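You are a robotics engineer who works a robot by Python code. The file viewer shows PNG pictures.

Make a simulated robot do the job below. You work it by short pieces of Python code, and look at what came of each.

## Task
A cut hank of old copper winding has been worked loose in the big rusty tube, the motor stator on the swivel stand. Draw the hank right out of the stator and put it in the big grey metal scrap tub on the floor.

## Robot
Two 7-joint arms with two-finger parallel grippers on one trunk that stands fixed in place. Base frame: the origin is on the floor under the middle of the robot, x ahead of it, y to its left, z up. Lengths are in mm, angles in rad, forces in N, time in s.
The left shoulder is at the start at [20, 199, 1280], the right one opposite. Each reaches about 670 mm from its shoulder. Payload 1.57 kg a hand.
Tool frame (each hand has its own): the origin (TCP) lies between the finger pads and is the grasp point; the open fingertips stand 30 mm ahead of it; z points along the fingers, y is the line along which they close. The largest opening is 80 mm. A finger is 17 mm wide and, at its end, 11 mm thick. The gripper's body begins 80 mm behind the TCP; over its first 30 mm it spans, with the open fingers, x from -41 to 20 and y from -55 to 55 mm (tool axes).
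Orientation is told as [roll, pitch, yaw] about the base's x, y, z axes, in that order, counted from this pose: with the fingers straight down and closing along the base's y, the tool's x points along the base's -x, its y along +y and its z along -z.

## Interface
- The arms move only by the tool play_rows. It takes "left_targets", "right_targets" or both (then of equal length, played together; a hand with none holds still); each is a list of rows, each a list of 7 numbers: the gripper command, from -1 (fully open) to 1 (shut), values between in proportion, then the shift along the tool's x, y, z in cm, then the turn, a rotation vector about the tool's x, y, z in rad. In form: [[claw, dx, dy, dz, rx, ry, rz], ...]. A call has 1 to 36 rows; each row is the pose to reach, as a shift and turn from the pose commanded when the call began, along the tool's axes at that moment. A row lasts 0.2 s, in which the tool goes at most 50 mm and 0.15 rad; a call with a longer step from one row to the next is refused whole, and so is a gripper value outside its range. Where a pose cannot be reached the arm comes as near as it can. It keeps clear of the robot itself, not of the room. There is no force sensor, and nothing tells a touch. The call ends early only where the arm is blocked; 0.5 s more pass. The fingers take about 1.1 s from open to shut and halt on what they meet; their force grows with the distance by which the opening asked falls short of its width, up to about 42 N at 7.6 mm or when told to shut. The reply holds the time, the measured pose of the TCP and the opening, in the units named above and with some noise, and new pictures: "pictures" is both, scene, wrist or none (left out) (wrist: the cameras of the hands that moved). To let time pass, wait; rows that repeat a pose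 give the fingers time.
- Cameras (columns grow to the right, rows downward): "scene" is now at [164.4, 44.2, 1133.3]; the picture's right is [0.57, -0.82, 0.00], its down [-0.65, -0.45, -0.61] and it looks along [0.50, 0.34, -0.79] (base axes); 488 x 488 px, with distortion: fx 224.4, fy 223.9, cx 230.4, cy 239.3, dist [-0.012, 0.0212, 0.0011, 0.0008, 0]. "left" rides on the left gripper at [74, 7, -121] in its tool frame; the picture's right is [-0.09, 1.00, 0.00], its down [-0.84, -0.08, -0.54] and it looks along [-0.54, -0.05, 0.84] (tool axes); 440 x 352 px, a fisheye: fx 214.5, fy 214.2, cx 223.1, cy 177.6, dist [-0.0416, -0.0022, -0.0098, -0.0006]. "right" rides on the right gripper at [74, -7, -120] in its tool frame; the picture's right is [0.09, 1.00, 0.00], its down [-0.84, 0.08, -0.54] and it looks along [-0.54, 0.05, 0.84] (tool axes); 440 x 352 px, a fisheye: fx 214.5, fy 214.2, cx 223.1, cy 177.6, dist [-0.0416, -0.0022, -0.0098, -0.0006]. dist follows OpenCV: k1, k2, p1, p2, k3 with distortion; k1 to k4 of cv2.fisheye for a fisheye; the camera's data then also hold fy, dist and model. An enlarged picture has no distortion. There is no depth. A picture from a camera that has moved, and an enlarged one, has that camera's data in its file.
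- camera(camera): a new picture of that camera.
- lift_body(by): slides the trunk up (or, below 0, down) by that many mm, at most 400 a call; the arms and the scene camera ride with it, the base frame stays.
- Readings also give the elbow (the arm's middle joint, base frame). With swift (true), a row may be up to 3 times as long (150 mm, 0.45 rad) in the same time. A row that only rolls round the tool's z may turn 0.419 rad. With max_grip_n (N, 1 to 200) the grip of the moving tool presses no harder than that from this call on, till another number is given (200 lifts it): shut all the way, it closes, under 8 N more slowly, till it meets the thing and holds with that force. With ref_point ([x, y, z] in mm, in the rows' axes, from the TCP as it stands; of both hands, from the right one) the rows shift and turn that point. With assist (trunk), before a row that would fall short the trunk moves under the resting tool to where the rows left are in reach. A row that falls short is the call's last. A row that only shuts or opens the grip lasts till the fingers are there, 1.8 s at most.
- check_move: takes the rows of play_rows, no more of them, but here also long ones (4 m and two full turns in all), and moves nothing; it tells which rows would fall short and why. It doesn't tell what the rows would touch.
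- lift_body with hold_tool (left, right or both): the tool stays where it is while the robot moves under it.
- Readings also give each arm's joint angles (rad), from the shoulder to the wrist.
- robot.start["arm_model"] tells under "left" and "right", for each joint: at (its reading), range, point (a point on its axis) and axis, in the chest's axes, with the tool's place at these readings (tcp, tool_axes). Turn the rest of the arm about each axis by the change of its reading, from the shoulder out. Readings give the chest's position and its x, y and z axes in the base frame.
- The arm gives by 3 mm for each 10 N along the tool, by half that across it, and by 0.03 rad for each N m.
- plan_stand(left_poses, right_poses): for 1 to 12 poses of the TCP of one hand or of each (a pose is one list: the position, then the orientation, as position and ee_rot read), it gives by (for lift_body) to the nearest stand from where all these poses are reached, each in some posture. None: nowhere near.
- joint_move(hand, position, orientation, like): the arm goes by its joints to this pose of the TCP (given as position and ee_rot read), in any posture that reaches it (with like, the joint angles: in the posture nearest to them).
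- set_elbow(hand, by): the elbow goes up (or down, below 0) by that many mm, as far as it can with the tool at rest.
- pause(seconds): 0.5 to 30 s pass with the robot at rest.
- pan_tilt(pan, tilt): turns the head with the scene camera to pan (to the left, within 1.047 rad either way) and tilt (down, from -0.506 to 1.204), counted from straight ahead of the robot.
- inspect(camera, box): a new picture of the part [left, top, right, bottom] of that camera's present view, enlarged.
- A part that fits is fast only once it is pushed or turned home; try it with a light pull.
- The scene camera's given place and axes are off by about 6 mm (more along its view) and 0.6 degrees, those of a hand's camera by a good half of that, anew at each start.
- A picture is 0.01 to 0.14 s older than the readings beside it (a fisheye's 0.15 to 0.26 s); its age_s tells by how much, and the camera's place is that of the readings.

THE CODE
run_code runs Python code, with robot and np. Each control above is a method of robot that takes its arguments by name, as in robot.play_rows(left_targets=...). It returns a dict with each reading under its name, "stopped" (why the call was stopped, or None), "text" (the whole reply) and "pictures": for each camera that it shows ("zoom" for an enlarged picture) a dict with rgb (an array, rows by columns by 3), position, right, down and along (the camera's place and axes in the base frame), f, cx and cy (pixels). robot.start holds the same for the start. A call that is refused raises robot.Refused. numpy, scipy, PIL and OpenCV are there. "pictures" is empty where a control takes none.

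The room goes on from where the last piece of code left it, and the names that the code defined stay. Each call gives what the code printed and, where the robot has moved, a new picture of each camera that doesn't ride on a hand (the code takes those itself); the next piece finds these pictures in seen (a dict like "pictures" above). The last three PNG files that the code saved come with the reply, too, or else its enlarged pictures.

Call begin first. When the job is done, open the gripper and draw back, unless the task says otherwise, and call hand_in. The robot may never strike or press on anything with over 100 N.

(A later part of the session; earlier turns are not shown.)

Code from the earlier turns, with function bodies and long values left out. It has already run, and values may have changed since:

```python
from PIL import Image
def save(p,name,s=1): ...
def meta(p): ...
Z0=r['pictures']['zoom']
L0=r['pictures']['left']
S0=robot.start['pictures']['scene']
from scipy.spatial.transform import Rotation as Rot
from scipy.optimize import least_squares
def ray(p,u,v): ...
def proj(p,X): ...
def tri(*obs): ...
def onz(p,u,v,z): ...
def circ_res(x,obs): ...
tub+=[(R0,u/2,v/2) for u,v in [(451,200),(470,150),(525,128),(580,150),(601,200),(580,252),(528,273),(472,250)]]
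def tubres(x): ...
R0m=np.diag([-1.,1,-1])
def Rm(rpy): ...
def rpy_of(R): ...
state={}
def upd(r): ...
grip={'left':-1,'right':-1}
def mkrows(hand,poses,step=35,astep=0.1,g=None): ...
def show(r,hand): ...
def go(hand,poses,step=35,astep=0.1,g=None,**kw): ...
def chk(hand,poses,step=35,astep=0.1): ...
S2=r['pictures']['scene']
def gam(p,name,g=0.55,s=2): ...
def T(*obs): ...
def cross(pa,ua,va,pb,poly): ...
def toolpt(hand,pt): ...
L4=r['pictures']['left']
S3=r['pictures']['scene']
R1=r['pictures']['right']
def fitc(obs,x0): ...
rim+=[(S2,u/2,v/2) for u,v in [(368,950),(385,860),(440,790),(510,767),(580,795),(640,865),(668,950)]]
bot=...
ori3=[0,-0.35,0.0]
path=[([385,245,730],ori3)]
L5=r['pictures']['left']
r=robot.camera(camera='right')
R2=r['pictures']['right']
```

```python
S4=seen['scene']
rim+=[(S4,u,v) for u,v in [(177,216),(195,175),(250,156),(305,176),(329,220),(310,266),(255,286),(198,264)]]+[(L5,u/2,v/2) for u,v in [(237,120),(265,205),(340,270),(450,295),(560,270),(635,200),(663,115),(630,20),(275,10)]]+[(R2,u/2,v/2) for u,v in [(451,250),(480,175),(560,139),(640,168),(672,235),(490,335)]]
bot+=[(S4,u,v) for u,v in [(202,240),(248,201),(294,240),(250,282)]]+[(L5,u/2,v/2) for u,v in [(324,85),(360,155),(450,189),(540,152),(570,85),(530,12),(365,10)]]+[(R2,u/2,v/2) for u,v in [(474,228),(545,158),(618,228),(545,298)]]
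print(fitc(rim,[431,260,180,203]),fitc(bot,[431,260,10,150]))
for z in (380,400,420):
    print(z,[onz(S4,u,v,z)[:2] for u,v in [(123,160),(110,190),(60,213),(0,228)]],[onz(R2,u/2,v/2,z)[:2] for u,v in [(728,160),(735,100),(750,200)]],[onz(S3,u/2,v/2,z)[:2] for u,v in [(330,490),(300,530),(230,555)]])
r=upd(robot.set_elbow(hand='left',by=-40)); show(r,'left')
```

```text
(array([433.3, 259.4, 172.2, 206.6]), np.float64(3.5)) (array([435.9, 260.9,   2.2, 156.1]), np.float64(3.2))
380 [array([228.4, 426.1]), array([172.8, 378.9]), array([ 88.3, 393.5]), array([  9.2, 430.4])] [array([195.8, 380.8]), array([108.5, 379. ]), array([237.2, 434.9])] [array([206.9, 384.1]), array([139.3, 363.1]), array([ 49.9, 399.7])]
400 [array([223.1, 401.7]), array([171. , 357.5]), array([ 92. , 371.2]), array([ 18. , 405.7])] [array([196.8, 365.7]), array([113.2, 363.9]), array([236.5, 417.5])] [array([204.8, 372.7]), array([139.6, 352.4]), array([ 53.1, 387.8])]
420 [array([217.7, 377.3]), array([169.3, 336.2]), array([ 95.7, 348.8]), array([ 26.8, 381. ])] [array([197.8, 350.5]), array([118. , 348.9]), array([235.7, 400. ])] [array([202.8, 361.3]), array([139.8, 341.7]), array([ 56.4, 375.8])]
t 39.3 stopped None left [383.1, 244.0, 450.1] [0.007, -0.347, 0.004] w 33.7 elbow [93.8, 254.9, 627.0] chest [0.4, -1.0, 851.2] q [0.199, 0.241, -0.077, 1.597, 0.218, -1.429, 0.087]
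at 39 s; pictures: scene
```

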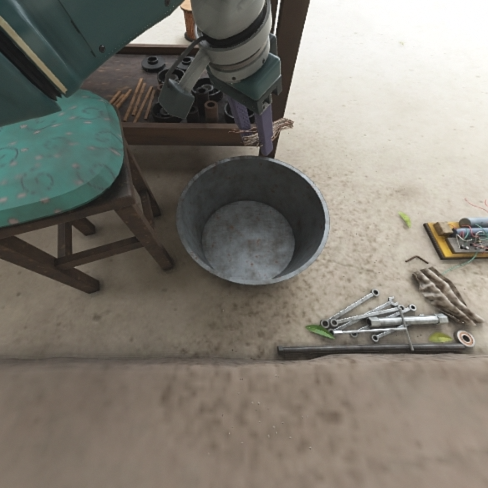

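```python
r=upd(robot.lift_body(by=-150)); show(r,'left'); print(r['right_position'],r['trunk travel left (down, up)'])
r=robot.camera(camera='left'); L6=r['pictures']['left']; save(L6,'l6.png',2)
r=robot.camera(camera='right'); R3=r['pictures']['right']; save(R3,'r3.png',2)
```

```text
t 41.6 stopped None left [384.1, 245.2, 300.2] [0.005, -0.347, 0.005] w 33.7 elbow [87.3, 252.9, 478.6] chest [-0.0, -0.1, 702.0] q [0.197, 0.239, -0.072, 1.595, 0.218, -1.426, 0.084]
[293.3, 34.6, 575.5] [-75.0, 1165.0]
at 42 s; pictures: scene, l6.png, r3.png
```

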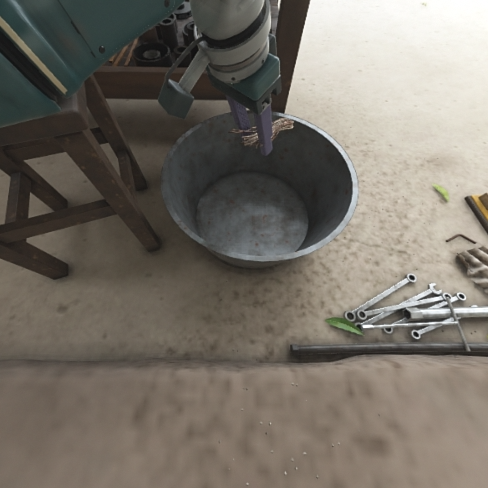

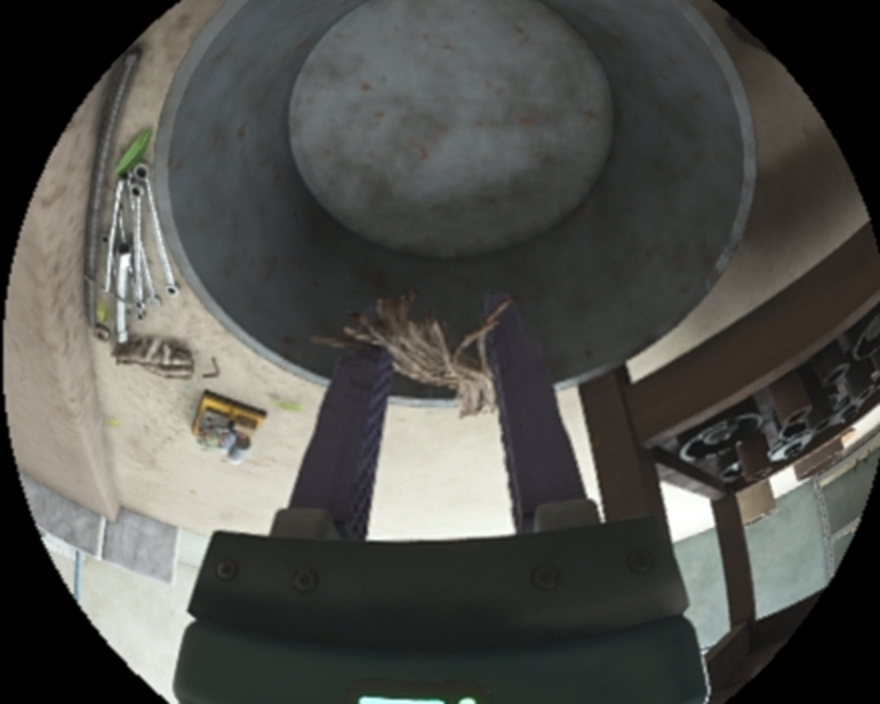

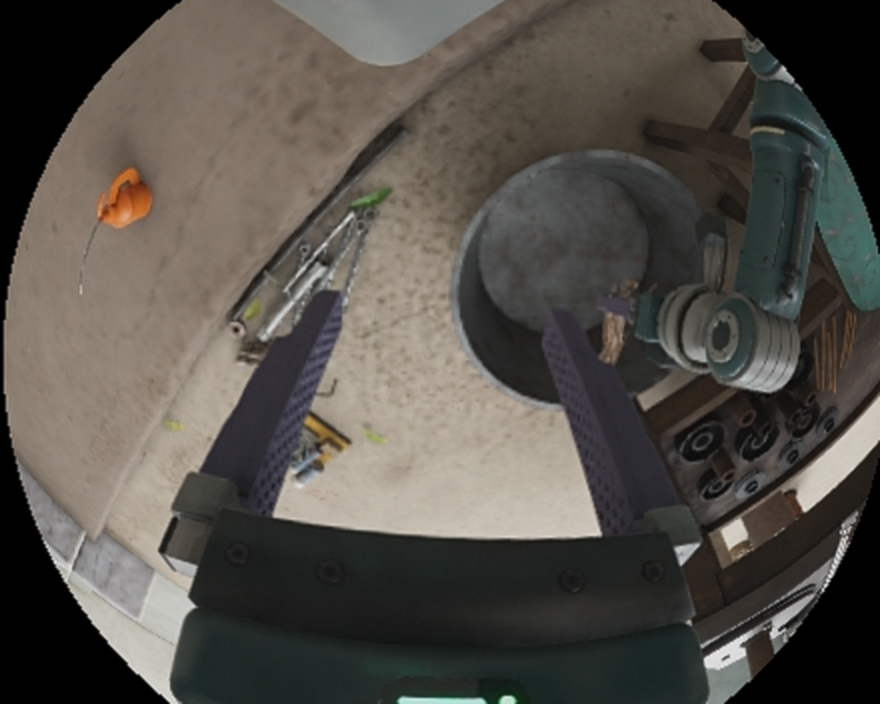

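```python
S5=seen['scene']
rim+=[(S5,u,v) for u,v in [(161,180),(185,132),(330,137),(358,185),(335,237),(262,263),(190,235)]]+[(L6,u/2,v/2) for u,v in [(154,170),(190,295),(290,372),(440,407),(620,365),(720,275),(756,165)]]
bot+=[(S5,u,v) for u,v in [(196,212),(250,171),(308,215)]]+[(L6,u/2,v/2) for u,v in [(289,125),(335,220),(455,258),(570,215),(613,120),(570,25),(335,25)]]
print(fitc(rim,[431,260,180,203]),fitc(bot,[431,260,10,150]))
r=upd(robot.lift_body(by=-73)); show(r,'left'); print(r['right_position'],r['trunk travel left (down, up)'])
def pose(L,spin,psi=0.1):
    R=Rot.from_euler('z',psi).as_matrix()@Rot.from_euler('y',-L).as_matrix()@Rot.from_euler('z',spin).as_matrix()@R0m
    return list(rpy_of(R))
hd=np.array([-0.73,0,0.68])
parts={'cam':[([80,7,-125],32),([95,7,-170],20)],'body':[([x,y,z],5) for x in(-41,20) for y in(-55,55) for z in(-80,-110)],'wrist':[([0,0,z],50) for z in(-130,-170,-210)],'fing':[([0,y,z],10) for y in(-48,48) for z in(30,-30,-70)],'hank':[(hd*130,15),(-hd*35,25)]}
zz=np.linspace(5,175,60); wall=np.stack([153+(195-153)*(zz-5)/170,zz],1); wall=np.vstack([wall,[[200,176],[207,175]]])
def clear(p,o):
    R=Rm(o); out={}
    for k,L in parts.items():
        m=1e9
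        for q,rad in L:
            X=p+R@np.array(q,float); rr=np.hypot(X[0]-434,X[1]-260)
            m=min(m,np.min(np.hypot(wall[:,0]-rr,wall[:,1]-X[2]))-rad)
        out[k]=int(m)
    out['farz']=int((p+R@(hd*130))[2]); out['comz']=int((p+R@(hd*50))[2]); out['reach']=int(np.linalg.norm(p-210*R[:,2]-np.array([20,199,state['chest position'][2]])))
    return out
for p,L,sp in [([378,255,92],.45,-1.0),([378,255,95],.4,-1.0),([370,250,88],.42,-1.1),([395,245,120],.35,0)]:
    print(p,L,sp,clear(np.array(p,float),pose(L,sp)))
o4=pose(.42,-1.05)
chk('left',[([380,250,215],o4),([375,252,92],o4)],step=15)
```

```text
(array([431.8, 258.3, 177.3, 205.6]), np.float64(4.0)) (array([433.1, 259.5,  13.5, 154.4]), np.float64(3.1))
t 43.2 stopped None left [384.1, 245.1, 228.4] [0.005, -0.347, 0.005] w 33.7 elbow [91.3, 255.1, 407.2] chest [-0.1, -0.0, 627.8] q [0.199, 0.241, -0.075, 1.599, 0.22, -1.431, 0.086]
[293.7, 34.6, 502.2] [-2.0, 1238.0]
[378, 255, 92] 0.45 -1.0 {'cam': 4, 'body': 30, 'wrist': 39, 'fing': 48, 'hank': 58, 'farz': 34, 'comz': 69, 'reach': 440}
[378, 255, 95] 0.4 -1.0 {'cam': 11, 'body': 36, 'wrist': 46, 'fing': 52, 'hank': 59, 'farz': 33, 'comz': 71, 'reach': 440}
[370, 250, 88] 0.42 -1.1 {'cam': 6, 'body': 23, 'wrist': 33, 'fing': 38, 'hank': 52, 'farz': 24, 'comz': 63, 'reach': 439}
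[395, 245, 120] 0.35 0 {'cam': 18, 'body': 81, 'wrist': 78, 'fing': 95, 'hank': 71, 'farz': 69, 'comz': 100, 'reach': 435}
every row is in reach
at 43 s; pictures: scene
```

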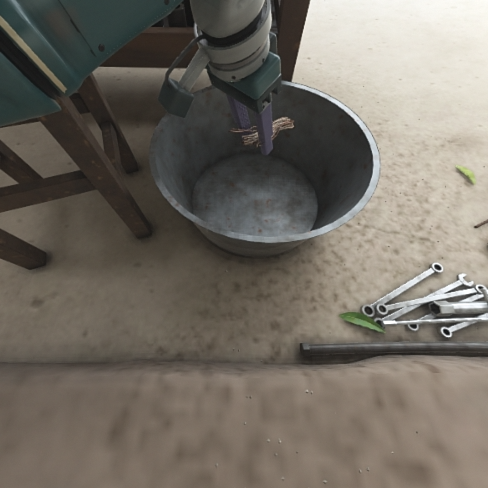

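```python
best=[]
for x in range(360,411,10):
  for y in range(215,261,10):
    for L in (.3,.36,.42,.48):
      for sp in (-1.0,-1.2,-1.4):
        o=pose(L,sp); R=Rm(o)
        w=np.array([x,y,0.])-210*R[:,2]-np.array([20,199,0]); z=628-np.sqrt(437**2-w[0]**2-w[1]**2)-w[2]
        c=clear(np.array([x,y,z]),o)
        if min(c[k] for k in parts)>=26 and c['farz']>=28: best.append((c['comz'],x,y,round(z),L,sp,c))
best.sort(key=lambda t:t[0])
for b in best[:8]: print(b)
```

```text
(71, 380, 235, 98, 0.42, -1.2, {'cam': 29, 'body': 32, 'wrist': 43, 'fing': 44, 'hank': 34, 'farz': 30, 'comz': 71, 'reach': 436})
(72, 370, 225, 100, 0.3, -1.0, {'cam': 26, 'body': 32, 'wrist': 48, 'fing': 40, 'hank': 34, 'farz': 30, 'comz': 72, 'reach': 436})
(72, 380, 245, 99, 0.42, -1.2, {'cam': 26, 'body': 34, 'wrist': 46, 'fing': 48, 'hank': 44, 'farz': 31, 'comz': 72, 'reach': 436})
(74, 370, 255, 103, 0.3, -1.2, {'cam': 31, 'body': 40, 'wrist': 55, 'fing': 50, 'hank': 54, 'farz': 28, 'comz': 74, 'reach': 436})
(74, 390, 235, 102, 0.48, -1.4, {'cam': 46, 'body': 33, 'wrist': 46, 'fing': 51, 'hank': 28, 'farz': 30, 'comz': 74, 'reach': 436})
(75, 380, 235, 103, 0.36, -1.2, {'cam': 38, 'body': 39, 'wrist': 53, 'fing': 49, 'hank': 35, 'farz': 32, 'comz': 75, 'reach': 436})
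(75, 390, 245, 103, 0.48, -1.4, {'cam': 42, 'body': 39, 'wrist': 49, 'fing': 54, 'hank': 38, 'farz': 31, 'comz': 75, 'reach': 436})
(76, 380, 245, 104, 0.36, -1.2, {'cam': 36, 'body': 42, 'wrist': 56, 'fing': 53, 'hank': 44, 'farz': 33, 'comz': 76, 'reach': 436})
at 43 s; pictures: none, as the robot has not moved
```

```python
o4=pose(.39,-1.2); print(o4)
chk('left',[([385,242,215],o4),([380,240,100],o4)],step=15,astep=0.07)
r=go('left',[([385,242,215],o4)],step=15,astep=0.07)
if r['left_elbow'][1]<275 and not r['stopped']:
    r=go('left',[([383,241,150],o4)],step=12)
r=robot.camera(camera='left'); L7=r['pictures']['left']; save(L7,'l7.png',2)
r=robot.camera(camera='right'); R4=r['pictures']['right']; save(R4,'r4.png',2)
r=robot.inspect(camera='scene',box=[140,40,400,300]); Z21=r['pictures']['zoom']; gam(Z21,'z21.png',.8)
```

```text
[np.float64(0.36586984486220087), np.float64(-0.13820375543522267), np.float64(-1.1256075208971295)]
every row is in reach
t 46.8 stopped None left [385.3, 241.6, 214.6] [0.366, -0.139, -1.128] w 33.7 elbow [94.6, 304.0, 423.9] chest [-0.2, -0.0, 627.8] q [0.244, 0.497, -0.433, 1.578, 0.363, -1.255, -0.693]
at 47 s; pictures: scene, l7.png, r4.png, z21.png
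```

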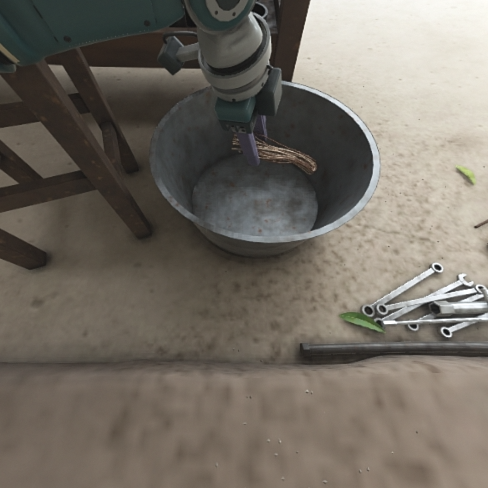

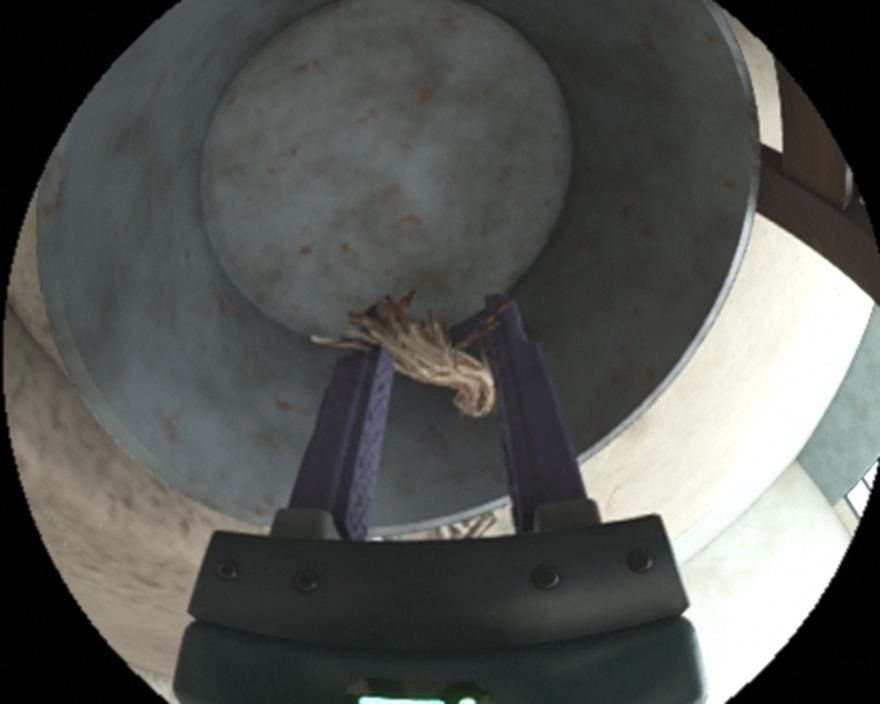

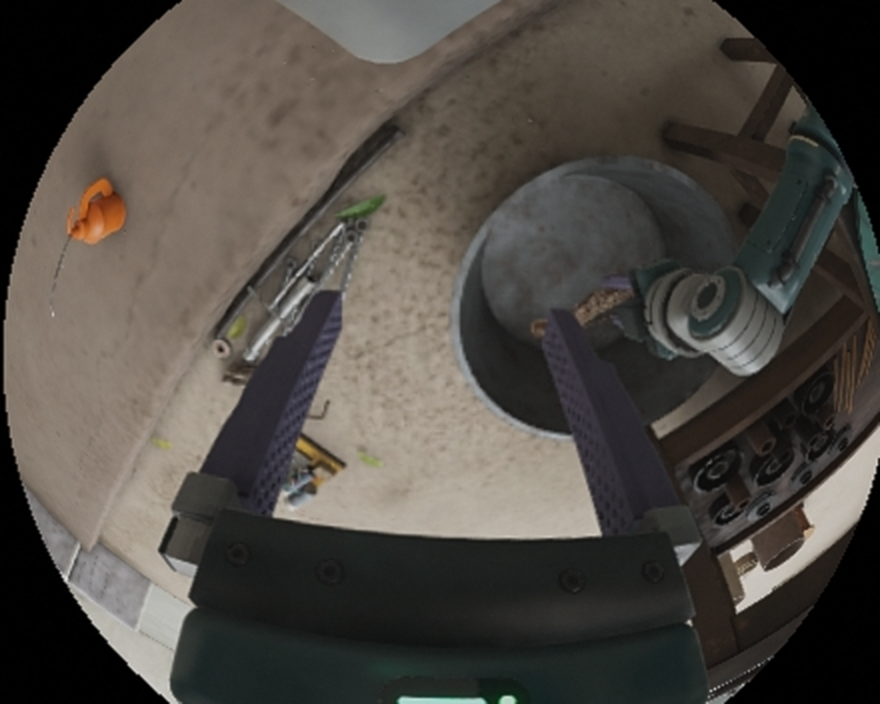

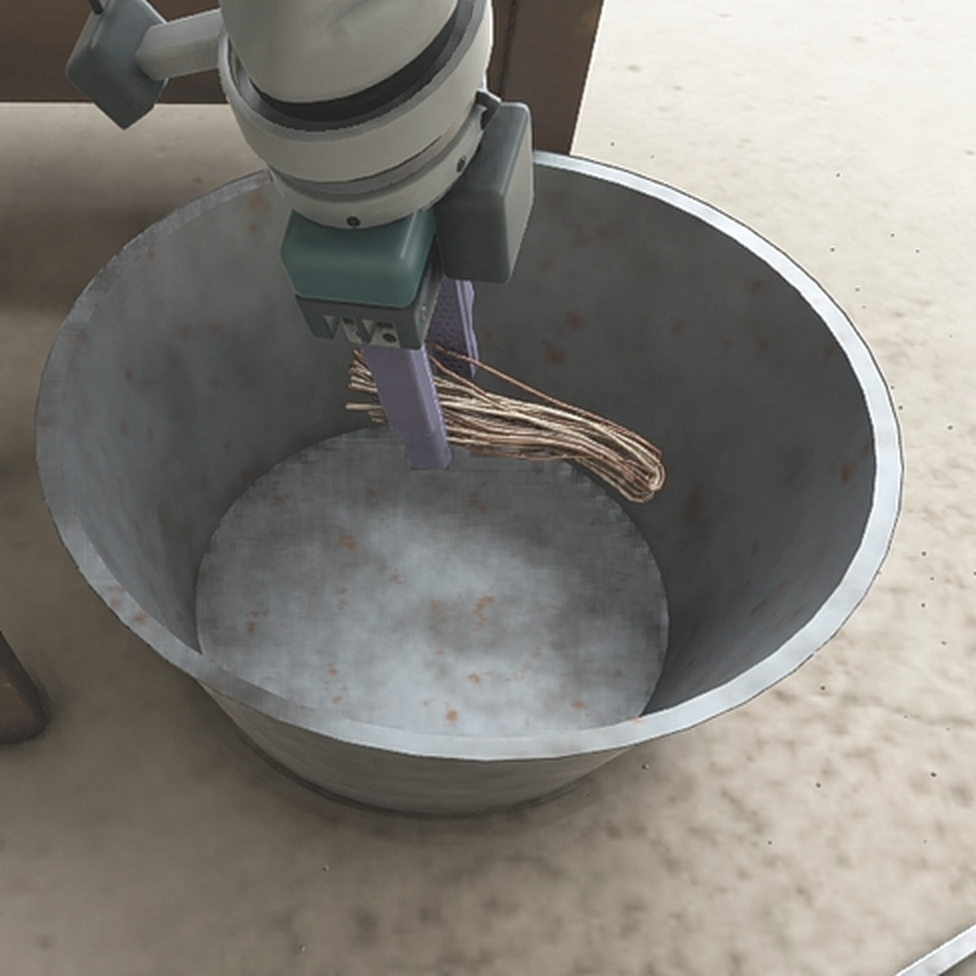

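```python
r=upd(robot.set_elbow(hand='left',by=-40)); show(r,'left')
for z in (180,145,115):
    r=go('left',[([382,241,z],o4)],step=12)
    if r['stopped'] or r['left_elbow'][1]>290: break
r=robot.camera(camera='left'); L8=r['pictures']['left']; save(L8,'l8.png',2)
r=robot.camera(camera='right'); R5=r['pictures']['right']; save(R5,'r5.png',2)
r=robot.inspect(camera='scene',box=[140,40,400,300]); Z22=r['pictures']['zoom']; gam(Z22,'z22.png',.8)
```

```text
t 47.9 stopped None left [385.2, 241.4, 214.5] [0.366, -0.139, -1.126] w 33.7 elbow [86.1, 238.3, 398.3] chest [-0.9, -0.4, 627.2] q [0.161, 0.159, -0.026, 1.58, 0.115, -1.347, -1.07]
t 48.8 stopped None left [381.6, 240.5, 178.6] [0.367, -0.14, -1.126] w 33.7 elbow [81.5, 231.6, 396.9] chest [-0.1, 0.4, 627.3] q [0.152, 0.15, -0.044, 1.431, 0.106, -1.189, -1.07]
t 49.9 stopped None left [381.7, 241.5, 146.1] [0.367, -0.14, -1.126] w 33.7 elbow [86.2, 230.0, 397.0] chest [-0.1, 0.3, 627.3] q [0.173, 0.141, -0.054, 1.255, 0.105, -1.035, -1.077]
t 51.0 stopped None left [380.9, 240.8, 114.4] [0.367, -0.14, -1.126] w 33.7 elbow [102.6, 226.2, 401.5] chest [0.0, 0.3, 627.3] q [0.236, 0.127, -0.068, 1.018, 0.101, -0.86, -1.086]
at 51 s; pictures: scene, l8.png, r5.png, z22.png
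```

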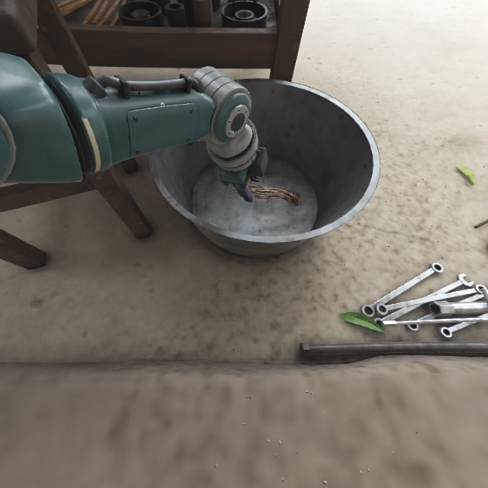

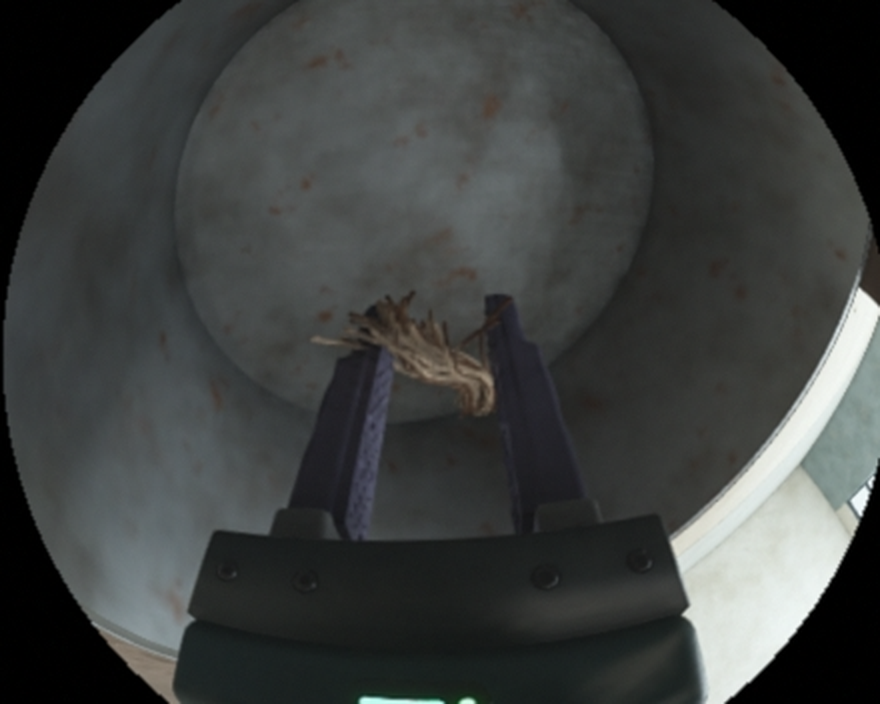

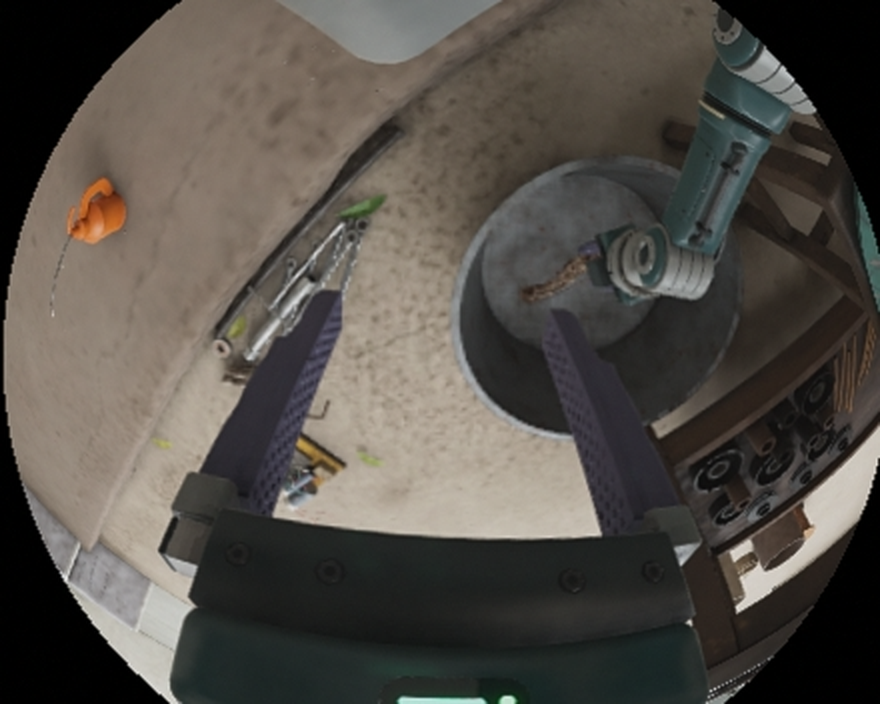

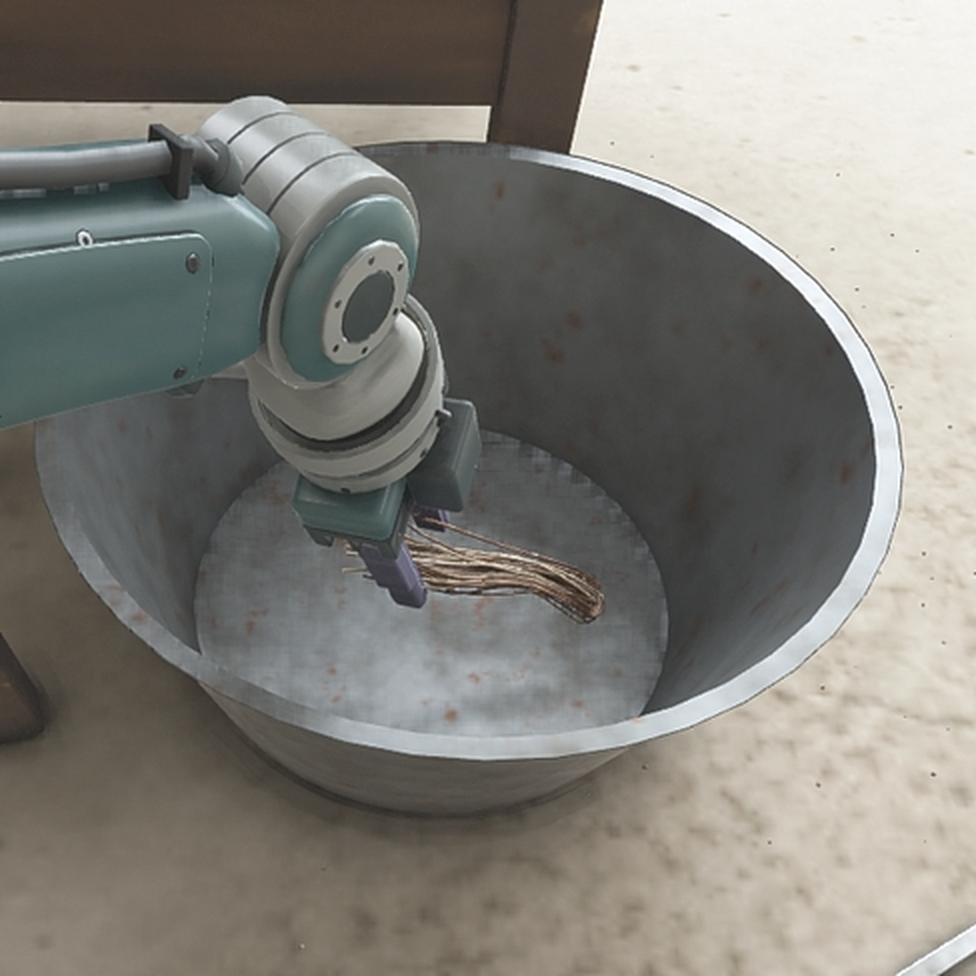

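```python
print('far end',T((Z22,592,608),(L8,478,405),(R5,528,295)))
for z in (100,92,85,78):
    print(z,clear(np.array([382,243,z],float),o4)); chk('left',[([382,243,z],o4)],step=8)
```

```text
far end (array([464.7, 165. ,  56.9]), [5.1, 3.7, 6.6])
100 {'cam': 33, 'body': 39, 'wrist': 52, 'fing': 51, 'hank': 41, 'farz': 31, 'comz': 73, 'reach': 438}
every row is in reach
92 {'cam': 29, 'body': 37, 'wrist': 48, 'fing': 49, 'hank': 39, 'farz': 23, 'comz': 65, 'reach': 444}
every row is in reach
85 {'cam': 27, 'body': 36, 'wrist': 46, 'fing': 47, 'hank': 38, 'farz': 16, 'comz': 58, 'reach': 449}
every row is in reach
78 {'cam': 25, 'body': 34, 'wrist': 44, 'fing': 46, 'hank': 37, 'farz': 9, 'comz': 51, 'reach': 455}
every row is in reach
at 51 s; pictures: scene
```

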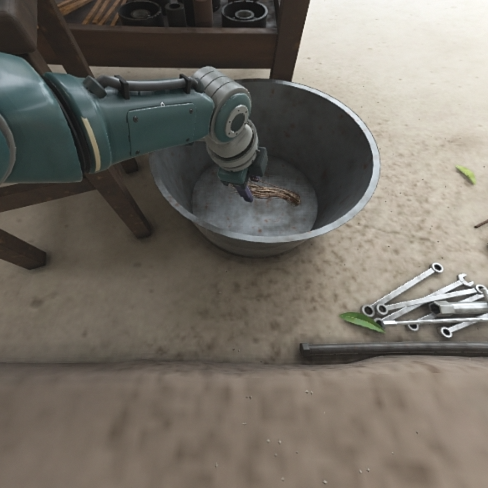

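```python
r=go('left',[([382,243,82],o4)],step=6)
r=robot.camera(camera='left'); L9=r['pictures']['left']; save(L9,'l9.png',2)
r=robot.inspect(camera='scene',box=[140,40,400,300]); Z23=r['pictures']['zoom']; gam(Z23,'z23.png',.8)
```

```text
t 53.3 stopped None left [383.8, 244.9, 80.1] [0.362, -0.134, -1.126] w 33.7 elbow [131.7, 224.4, 413.4] chest [-0.1, 0.3, 627.2] q [0.38, 0.11, -0.082, 0.621, 0.117, -0.614, -1.122]
at 53 s; pictures: scene, l9.png, z23.png
```

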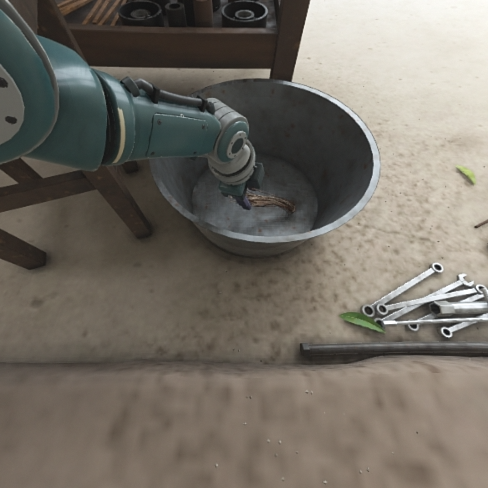

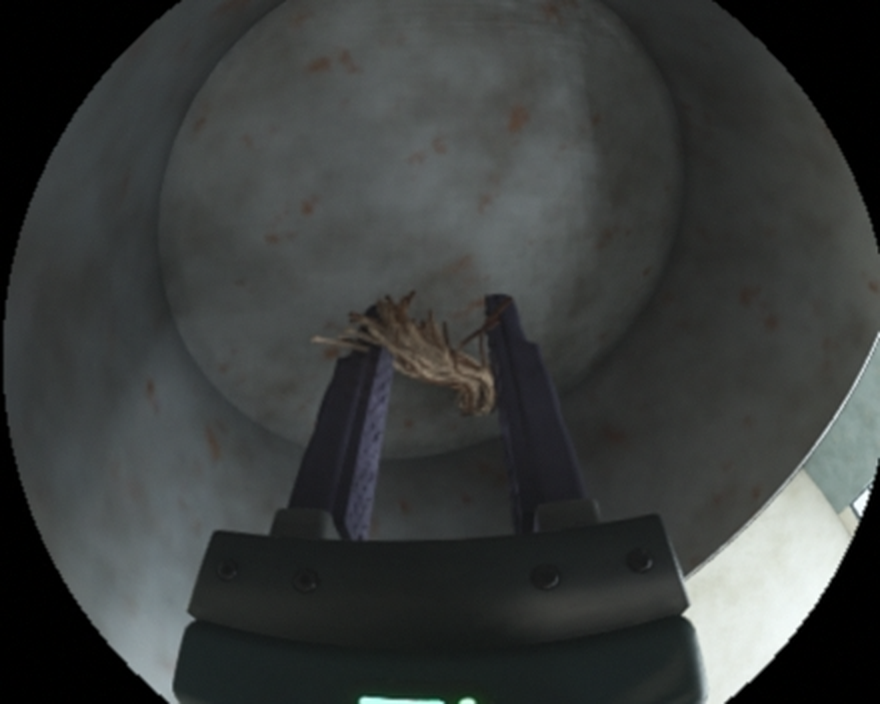

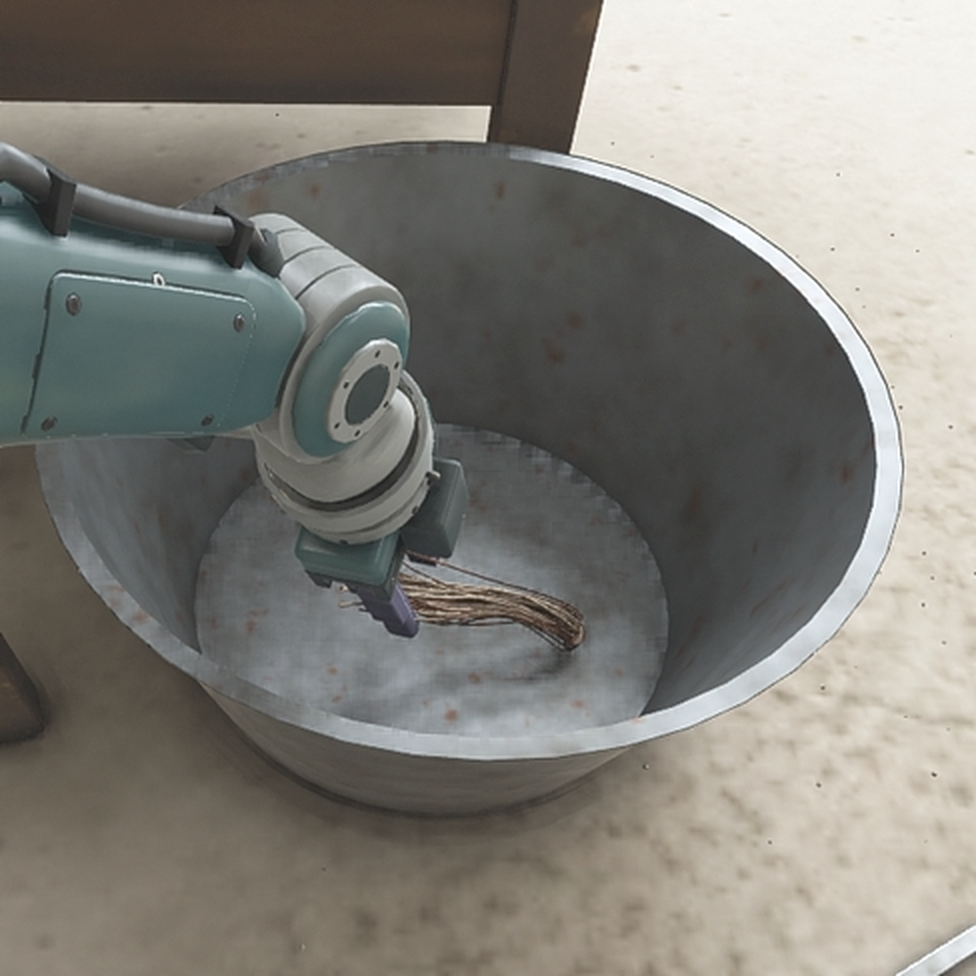

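```python
grip['left']=-1
r=upd(robot.play_rows(left_targets=[[-1,0,0,0,0,0,0]]*3)); show(r,'left')
r=upd(robot.pause(seconds=1))
r=robot.camera(camera='left'); L10=r['pictures']['left']; save(L10,'l10.png',2)
r=robot.inspect(camera='scene',box=[140,40,400,300]); Z24=r['pictures']['zoom']; gam(Z24,'z24.png',.8)
```

```text
t 54.9 stopped None left [383.7, 242.8, 80.3] [0.362, -0.134, -1.126] w 79.7 elbow [133.8, 221.9, 418.8] chest [0.1, 0.4, 627.3] q [0.387, 0.108, -0.084, 0.609, 0.119, -0.609, -1.122]
at 56 s; pictures: scene, l10.png, z24.png
```

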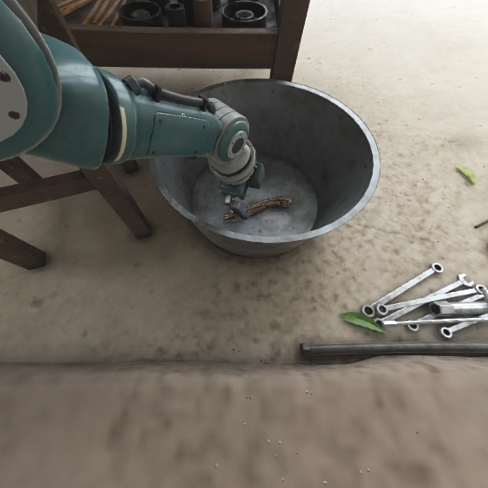

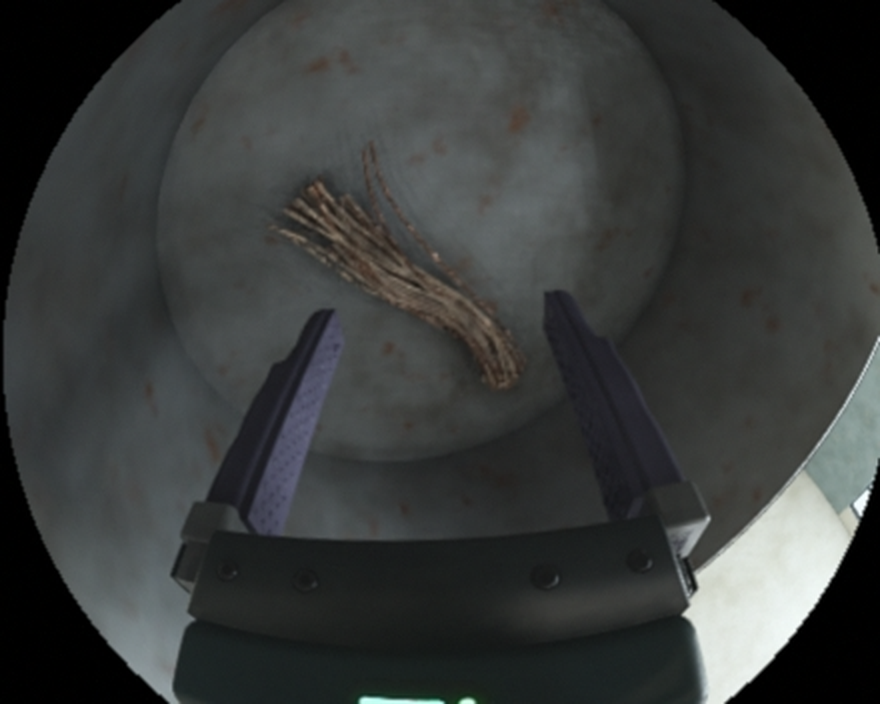

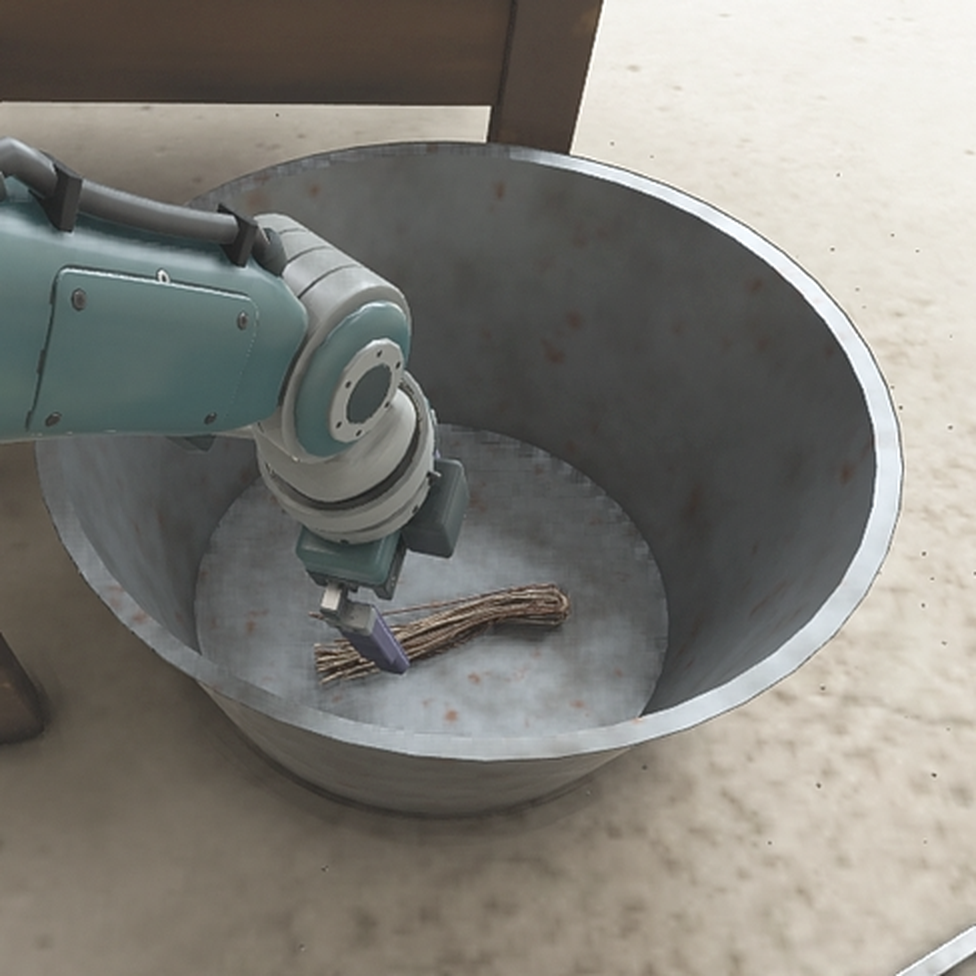

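```python
r=upd(robot.lift_body(by=300)); show(r,'left')
r=robot.camera(camera='left'); L11=r['pictures']['left']
if not state['stopped']:
    r=upd(robot.lift_body(by=353)); show(r,'left')
    r=go('left',[([330,300,900],[0,0,-0.4]),([290,350,1080],[0,0,0])],step=30)
r=upd(robot.pan_tilt(pan=0.602,tilt=0.916)); S9=r['pictures']['scene']
Image.fromarray(np.hstack([S0['rgb'],S9['rgb']])).resize((1708,854),Image.LANCZOS).save('cmp.png')
r=robot.inspect(camera='scene',box=[90,20,270,200]); Z25=r['pictures']['zoom']
Image.fromarray(np.hstack([Z0['rgb'],Z25['rgb']])).save('cmp2.png')
r=robot.inspect(camera='scene',box=[165,258,285,378]); save(r['pictures']['zoom'],'tub.png')
```

```text
t 56.5 stopped the arm was blocked (arm near the robot's body); the commanded pose is now the measured one left [383.7, 242.8, 80.3] [0.362, -0.134, -1.126] w 79.7 elbow [133.8, 221.9, 418.8] chest [0.1, 0.4, 627.2] q [0.387, 0.108, -0.084, 0.609, 0.119, -0.609, -1.122]
at 58 s; pictures: scene, cmp.png, cmp2.png, tub.png
```

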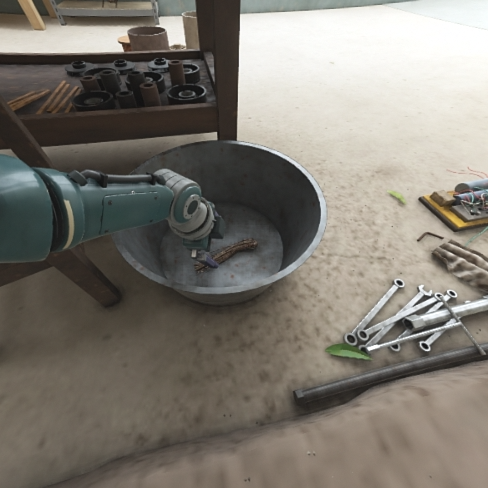

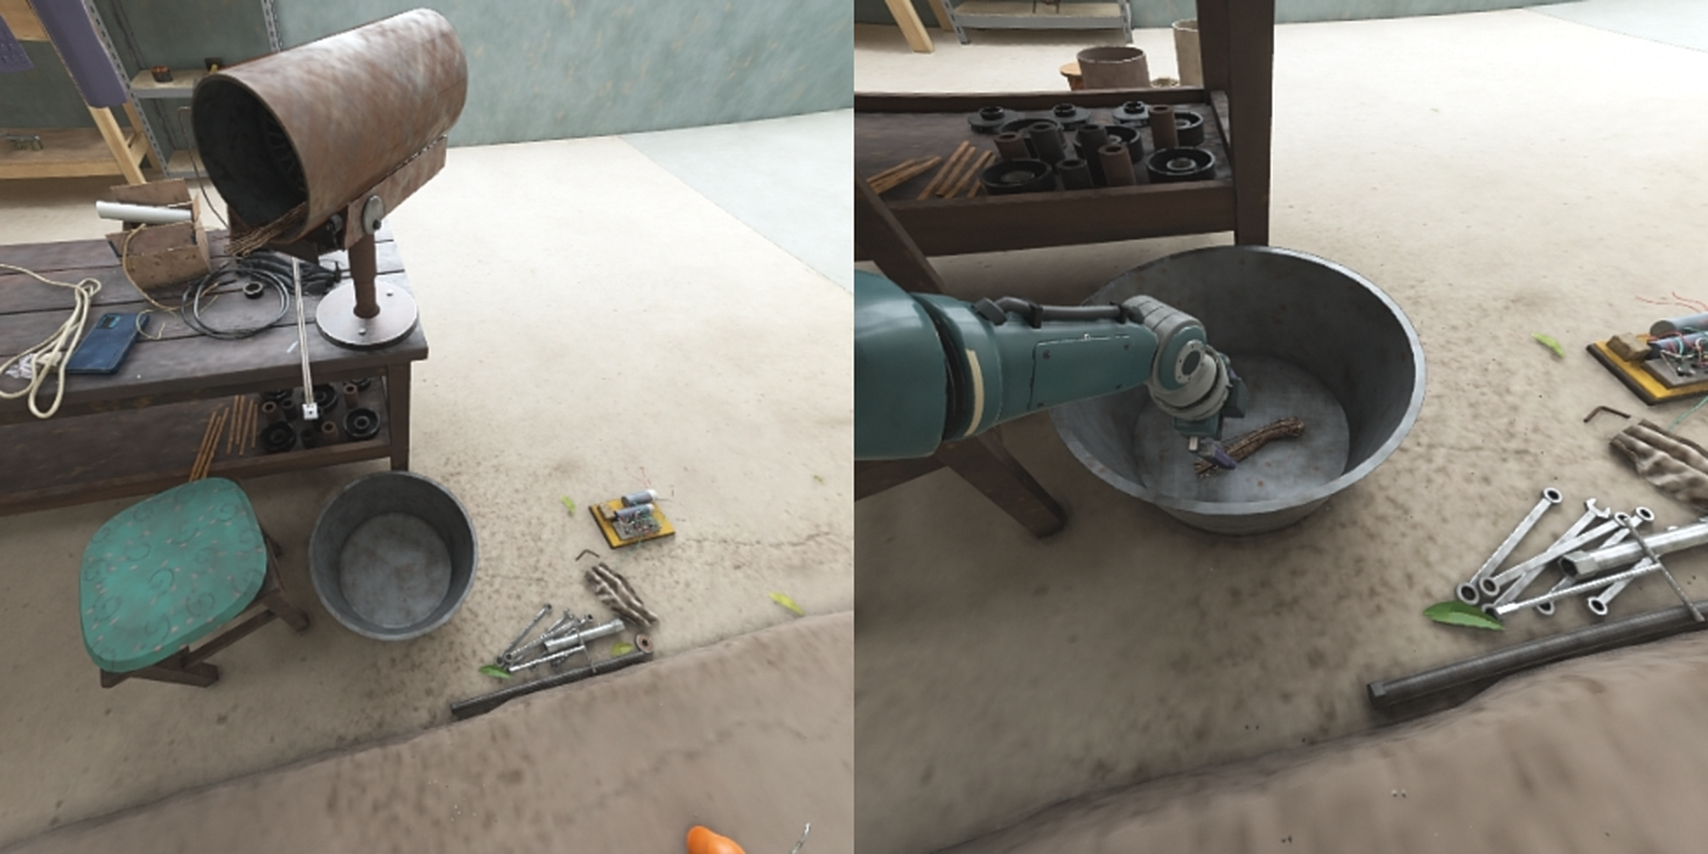

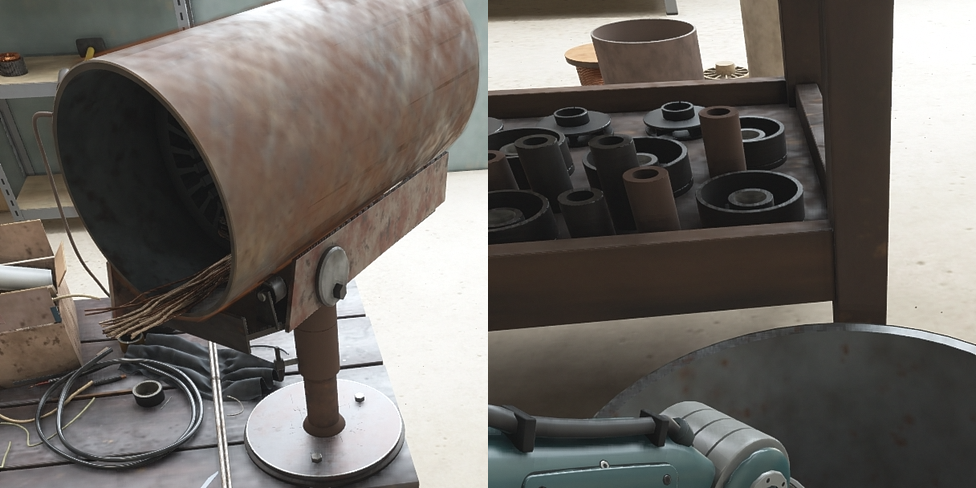

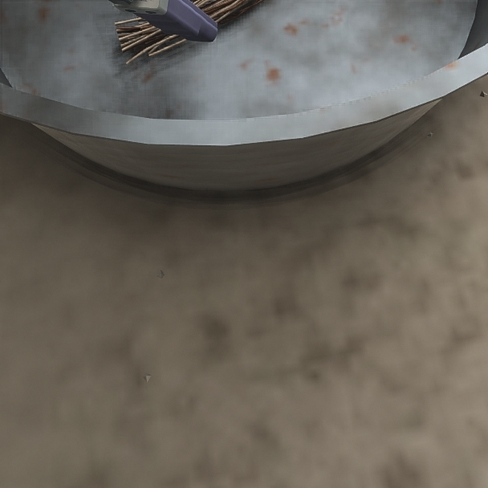

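```python
chk('left',[([382,243,150],o4)],step=10)
r=go('left',[([382,243,150],o4)],step=10)
if not r['stopped'] and r['left_elbow'][1]<250:
    r=upd(robot.set_elbow(hand='left',by=12)); show(r,'left')
```

```text
every row is in reach
t 59.5 stopped None left [382.8, 244.7, 149.5] [0.363, -0.134, -1.124] w 79.7 elbow [88.4, 236.0, 400.1] chest [0.1, 0.4, 627.2] q [0.18, 0.159, -0.072, 1.265, 0.113, -1.056, -1.063]
t 60.6 stopped None left [383.3, 243.7, 151.1] [0.367, -0.141, -1.127] w 79.7 elbow [92.3, 260.7, 404.6] chest [0.0, 0.1, 627.2] q [0.201, 0.3, -0.279, 1.272, 0.229, -1.023, -0.888]
at 61 s; pictures: scene
```

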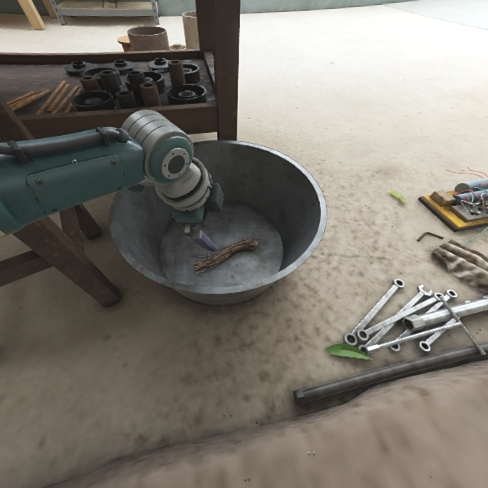

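```python
r=upd(robot.lift_body(by=300)); show(r,'left')
if not state['stopped']:
    r=upd(robot.lift_body(by=353)); show(r,'left')
if not state['stopped']:
    r=go('left',[([330,300,920],[0,0,-0.4]),([290,350,1080],[0,0,0])],step=30)
    r=robot.camera(camera='scene'); S9=r['pictures']['scene']
    Image.fromarray(np.hstack([S0['rgb'],S9['rgb']])).resize((1708,854),Image.LANCZOS).save('cmp.png')
    r=robot.inspect(camera='scene',box=[90,20,270,200]); Z25=r['pictures']['zoom']
    Image.fromarray(np.hstack([Z0['rgb'],Z25['rgb']])).save('cmp2.png')
    r=robot.inspect(camera='scene',box=[165,258,285,378]); save(r['pictures']['zoom'],'tub.png')
```

```text
t 61.2 stopped the arm was blocked (arm near the robot's body); the commanded pose is now the measured one left [383.3, 244.1, 151.1] [0.367, -0.141, -1.127] w 79.7 elbow [92.3, 260.7, 404.6] chest [0.1, 0.3, 627.2] q [0.199, 0.3, -0.279, 1.272, 0.229, -1.023, -0.89]
at 61 s; pictures: scene
```

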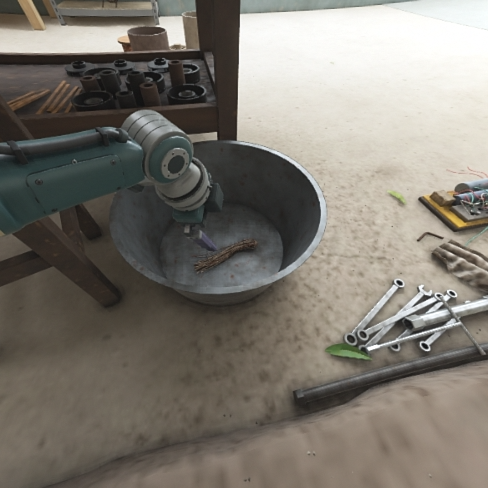

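```python
print(r['text'])
r=upd(robot.lift_body(by=40)); print(r['text'])
```

```text
clock: 61.2
left_position: [383.3, 244.1, 151.1]
left_ee_rot: [0.367, -0.141, -1.127]
left_gripper_width: 79.7
left_joint angles: [0.199, 0.3, -0.279, 1.272, 0.229, -1.023, -0.89]
left_elbow: [92.3, 260.7, 404.6]
right_position: [293.1, 34.7, 503.2]
right_ee_rot: [-0.001, 0.0, 0.001]
right_gripper_width: 79.9
right_joint angles: [1.655, 0.01, -1.314, 1.52, -1.497, 1.831, -1.613]
right_elbow: [256.6, -176.0, 653.9]
trunk travel left (down, up): [-2.0, 1238.0]
chest position: [0.1, 0.3, 627.2]
chest axes: [[1.0, 0.0, 0.0], [0.0, 1.0, -0.0001], [0.0, 0.0001, 1.0]]
head pan, tilt: [0.604, 0.918]
stopped: the arm was blocked (arm near the robot's body); the commanded pose is now the measured one
clock: 61.8
left_position: [383.3, 244.1, 151.1]
left_ee_rot: [0.367, -0.141, -1.127]
left_gripper_width: 79.7
left_joint angles: [0.199, 0.3, -0.279, 1.272, 0.229, -1.023, -0.89]
left_elbow: [92.3, 260.7, 404.6]
right_position: [293.2, 34.8, 503.2]
right_ee_rot: [-0.001, 0.0, 0.001]
right_gripper_width: 79.9
right_joint angles: [1.655, 0.01, -1.314, 1.52, -1.497, 1.831, -1.613]
right_elbow: [256.6, -176.0, 653.9]
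trunk travel left (down, up): [-2.0, 1238.0]
chest position: [0.1, 0.4, 627.2]
chest axes: [[1.0, 0.0, 0.0], [0.0, 1.0, 0.0], [0.0, 0.0, 1.0]]
head pan, tilt: [0.604, 0.918]
stopped: the arm was blocked (arm near the robot's body); the commanded pose is now the measured one
at 62 s; pictures: scene
```

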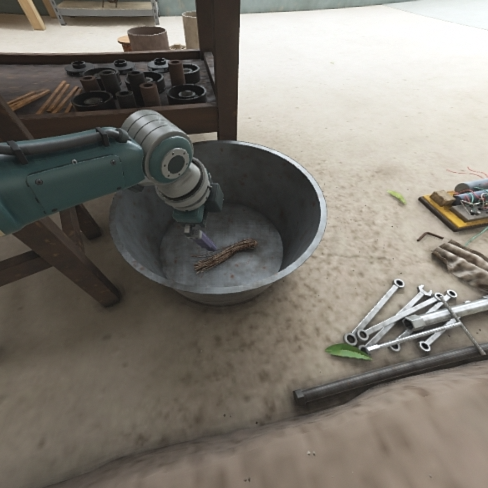

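```python
chk('right',[([360,-150,503],[0,0,0])],step=25)
r=go('right',[([360,-150,503],[0,0,0])],step=25)
r=upd(robot.lift_body(by=100)); show(r,'left')
```

```text
every row is in reach
t 64.1 stopped None right [358.6, -149.9, 501.4] [0.001, 0.0, 0.001] w 79.9 elbow [230.0, -316.9, 641.0] chest [0.1, 0.7, 627.2] q [1.599, 0.614, -1.264, 1.635, -1.525, 1.892, -2.11]
t 65.0 stopped the arm was blocked (arm near the robot's body); the commanded pose is now the measured one left [381.3, 242.3, 157.7] [0.367, -0.141, -1.127] w 79.7 elbow [89.8, 262.7, 413.2] chest [-1.6, -0.7, 632.7] q [0.197, 0.302, -0.279, 1.286, 0.229, -1.035, -0.888]
at 65 s; pictures: scene
```

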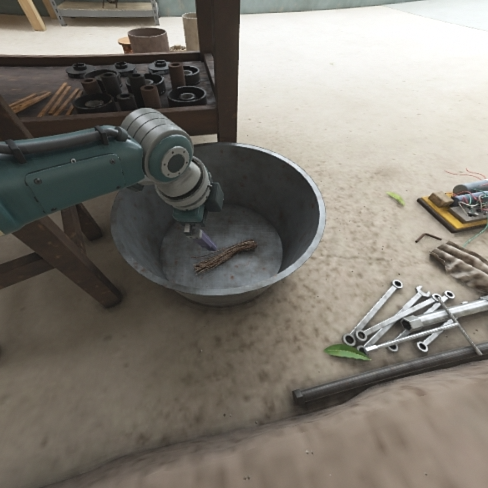

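```python
for p in ([395,240,210],[410,235,270],[420,230,330]):
    c=chk('left',[(p,o4)],step=15)
    r=go('left',[(p,o4)],step=15)
    if r['stopped'] or r['left_elbow'][1]>295: break
```

```text
every row is in reach
t 66.3 stopped None left [396.9, 241.6, 209.3] [0.367, -0.141, -1.127] w 79.7 elbow [95.6, 270.8, 417.2] chest [0.0, 0.4, 633.4] q [0.236, 0.339, -0.265, 1.47, 0.258, -1.244, -0.867]
every row is in reach
t 68.0 stopped None left [409.8, 235.1, 271.2] [0.366, -0.133, -1.123] w 79.7 elbow [117.3, 276.8, 427.0] chest [-0.1, 0.3, 633.4] q [0.33, 0.354, -0.264, 1.63, 0.284, -1.494, -0.836]
every row is in reach
t 69.4 stopped None left [420.5, 231.6, 330.0] [0.365, -0.139, -1.124] w 79.7 elbow [141.9, 277.6, 441.3] chest [-0.1, 0.4, 633.4] q [0.454, 0.361, -0.251, 1.724, 0.333, -1.7, -0.82]
at 69 s; pictures: scene
```

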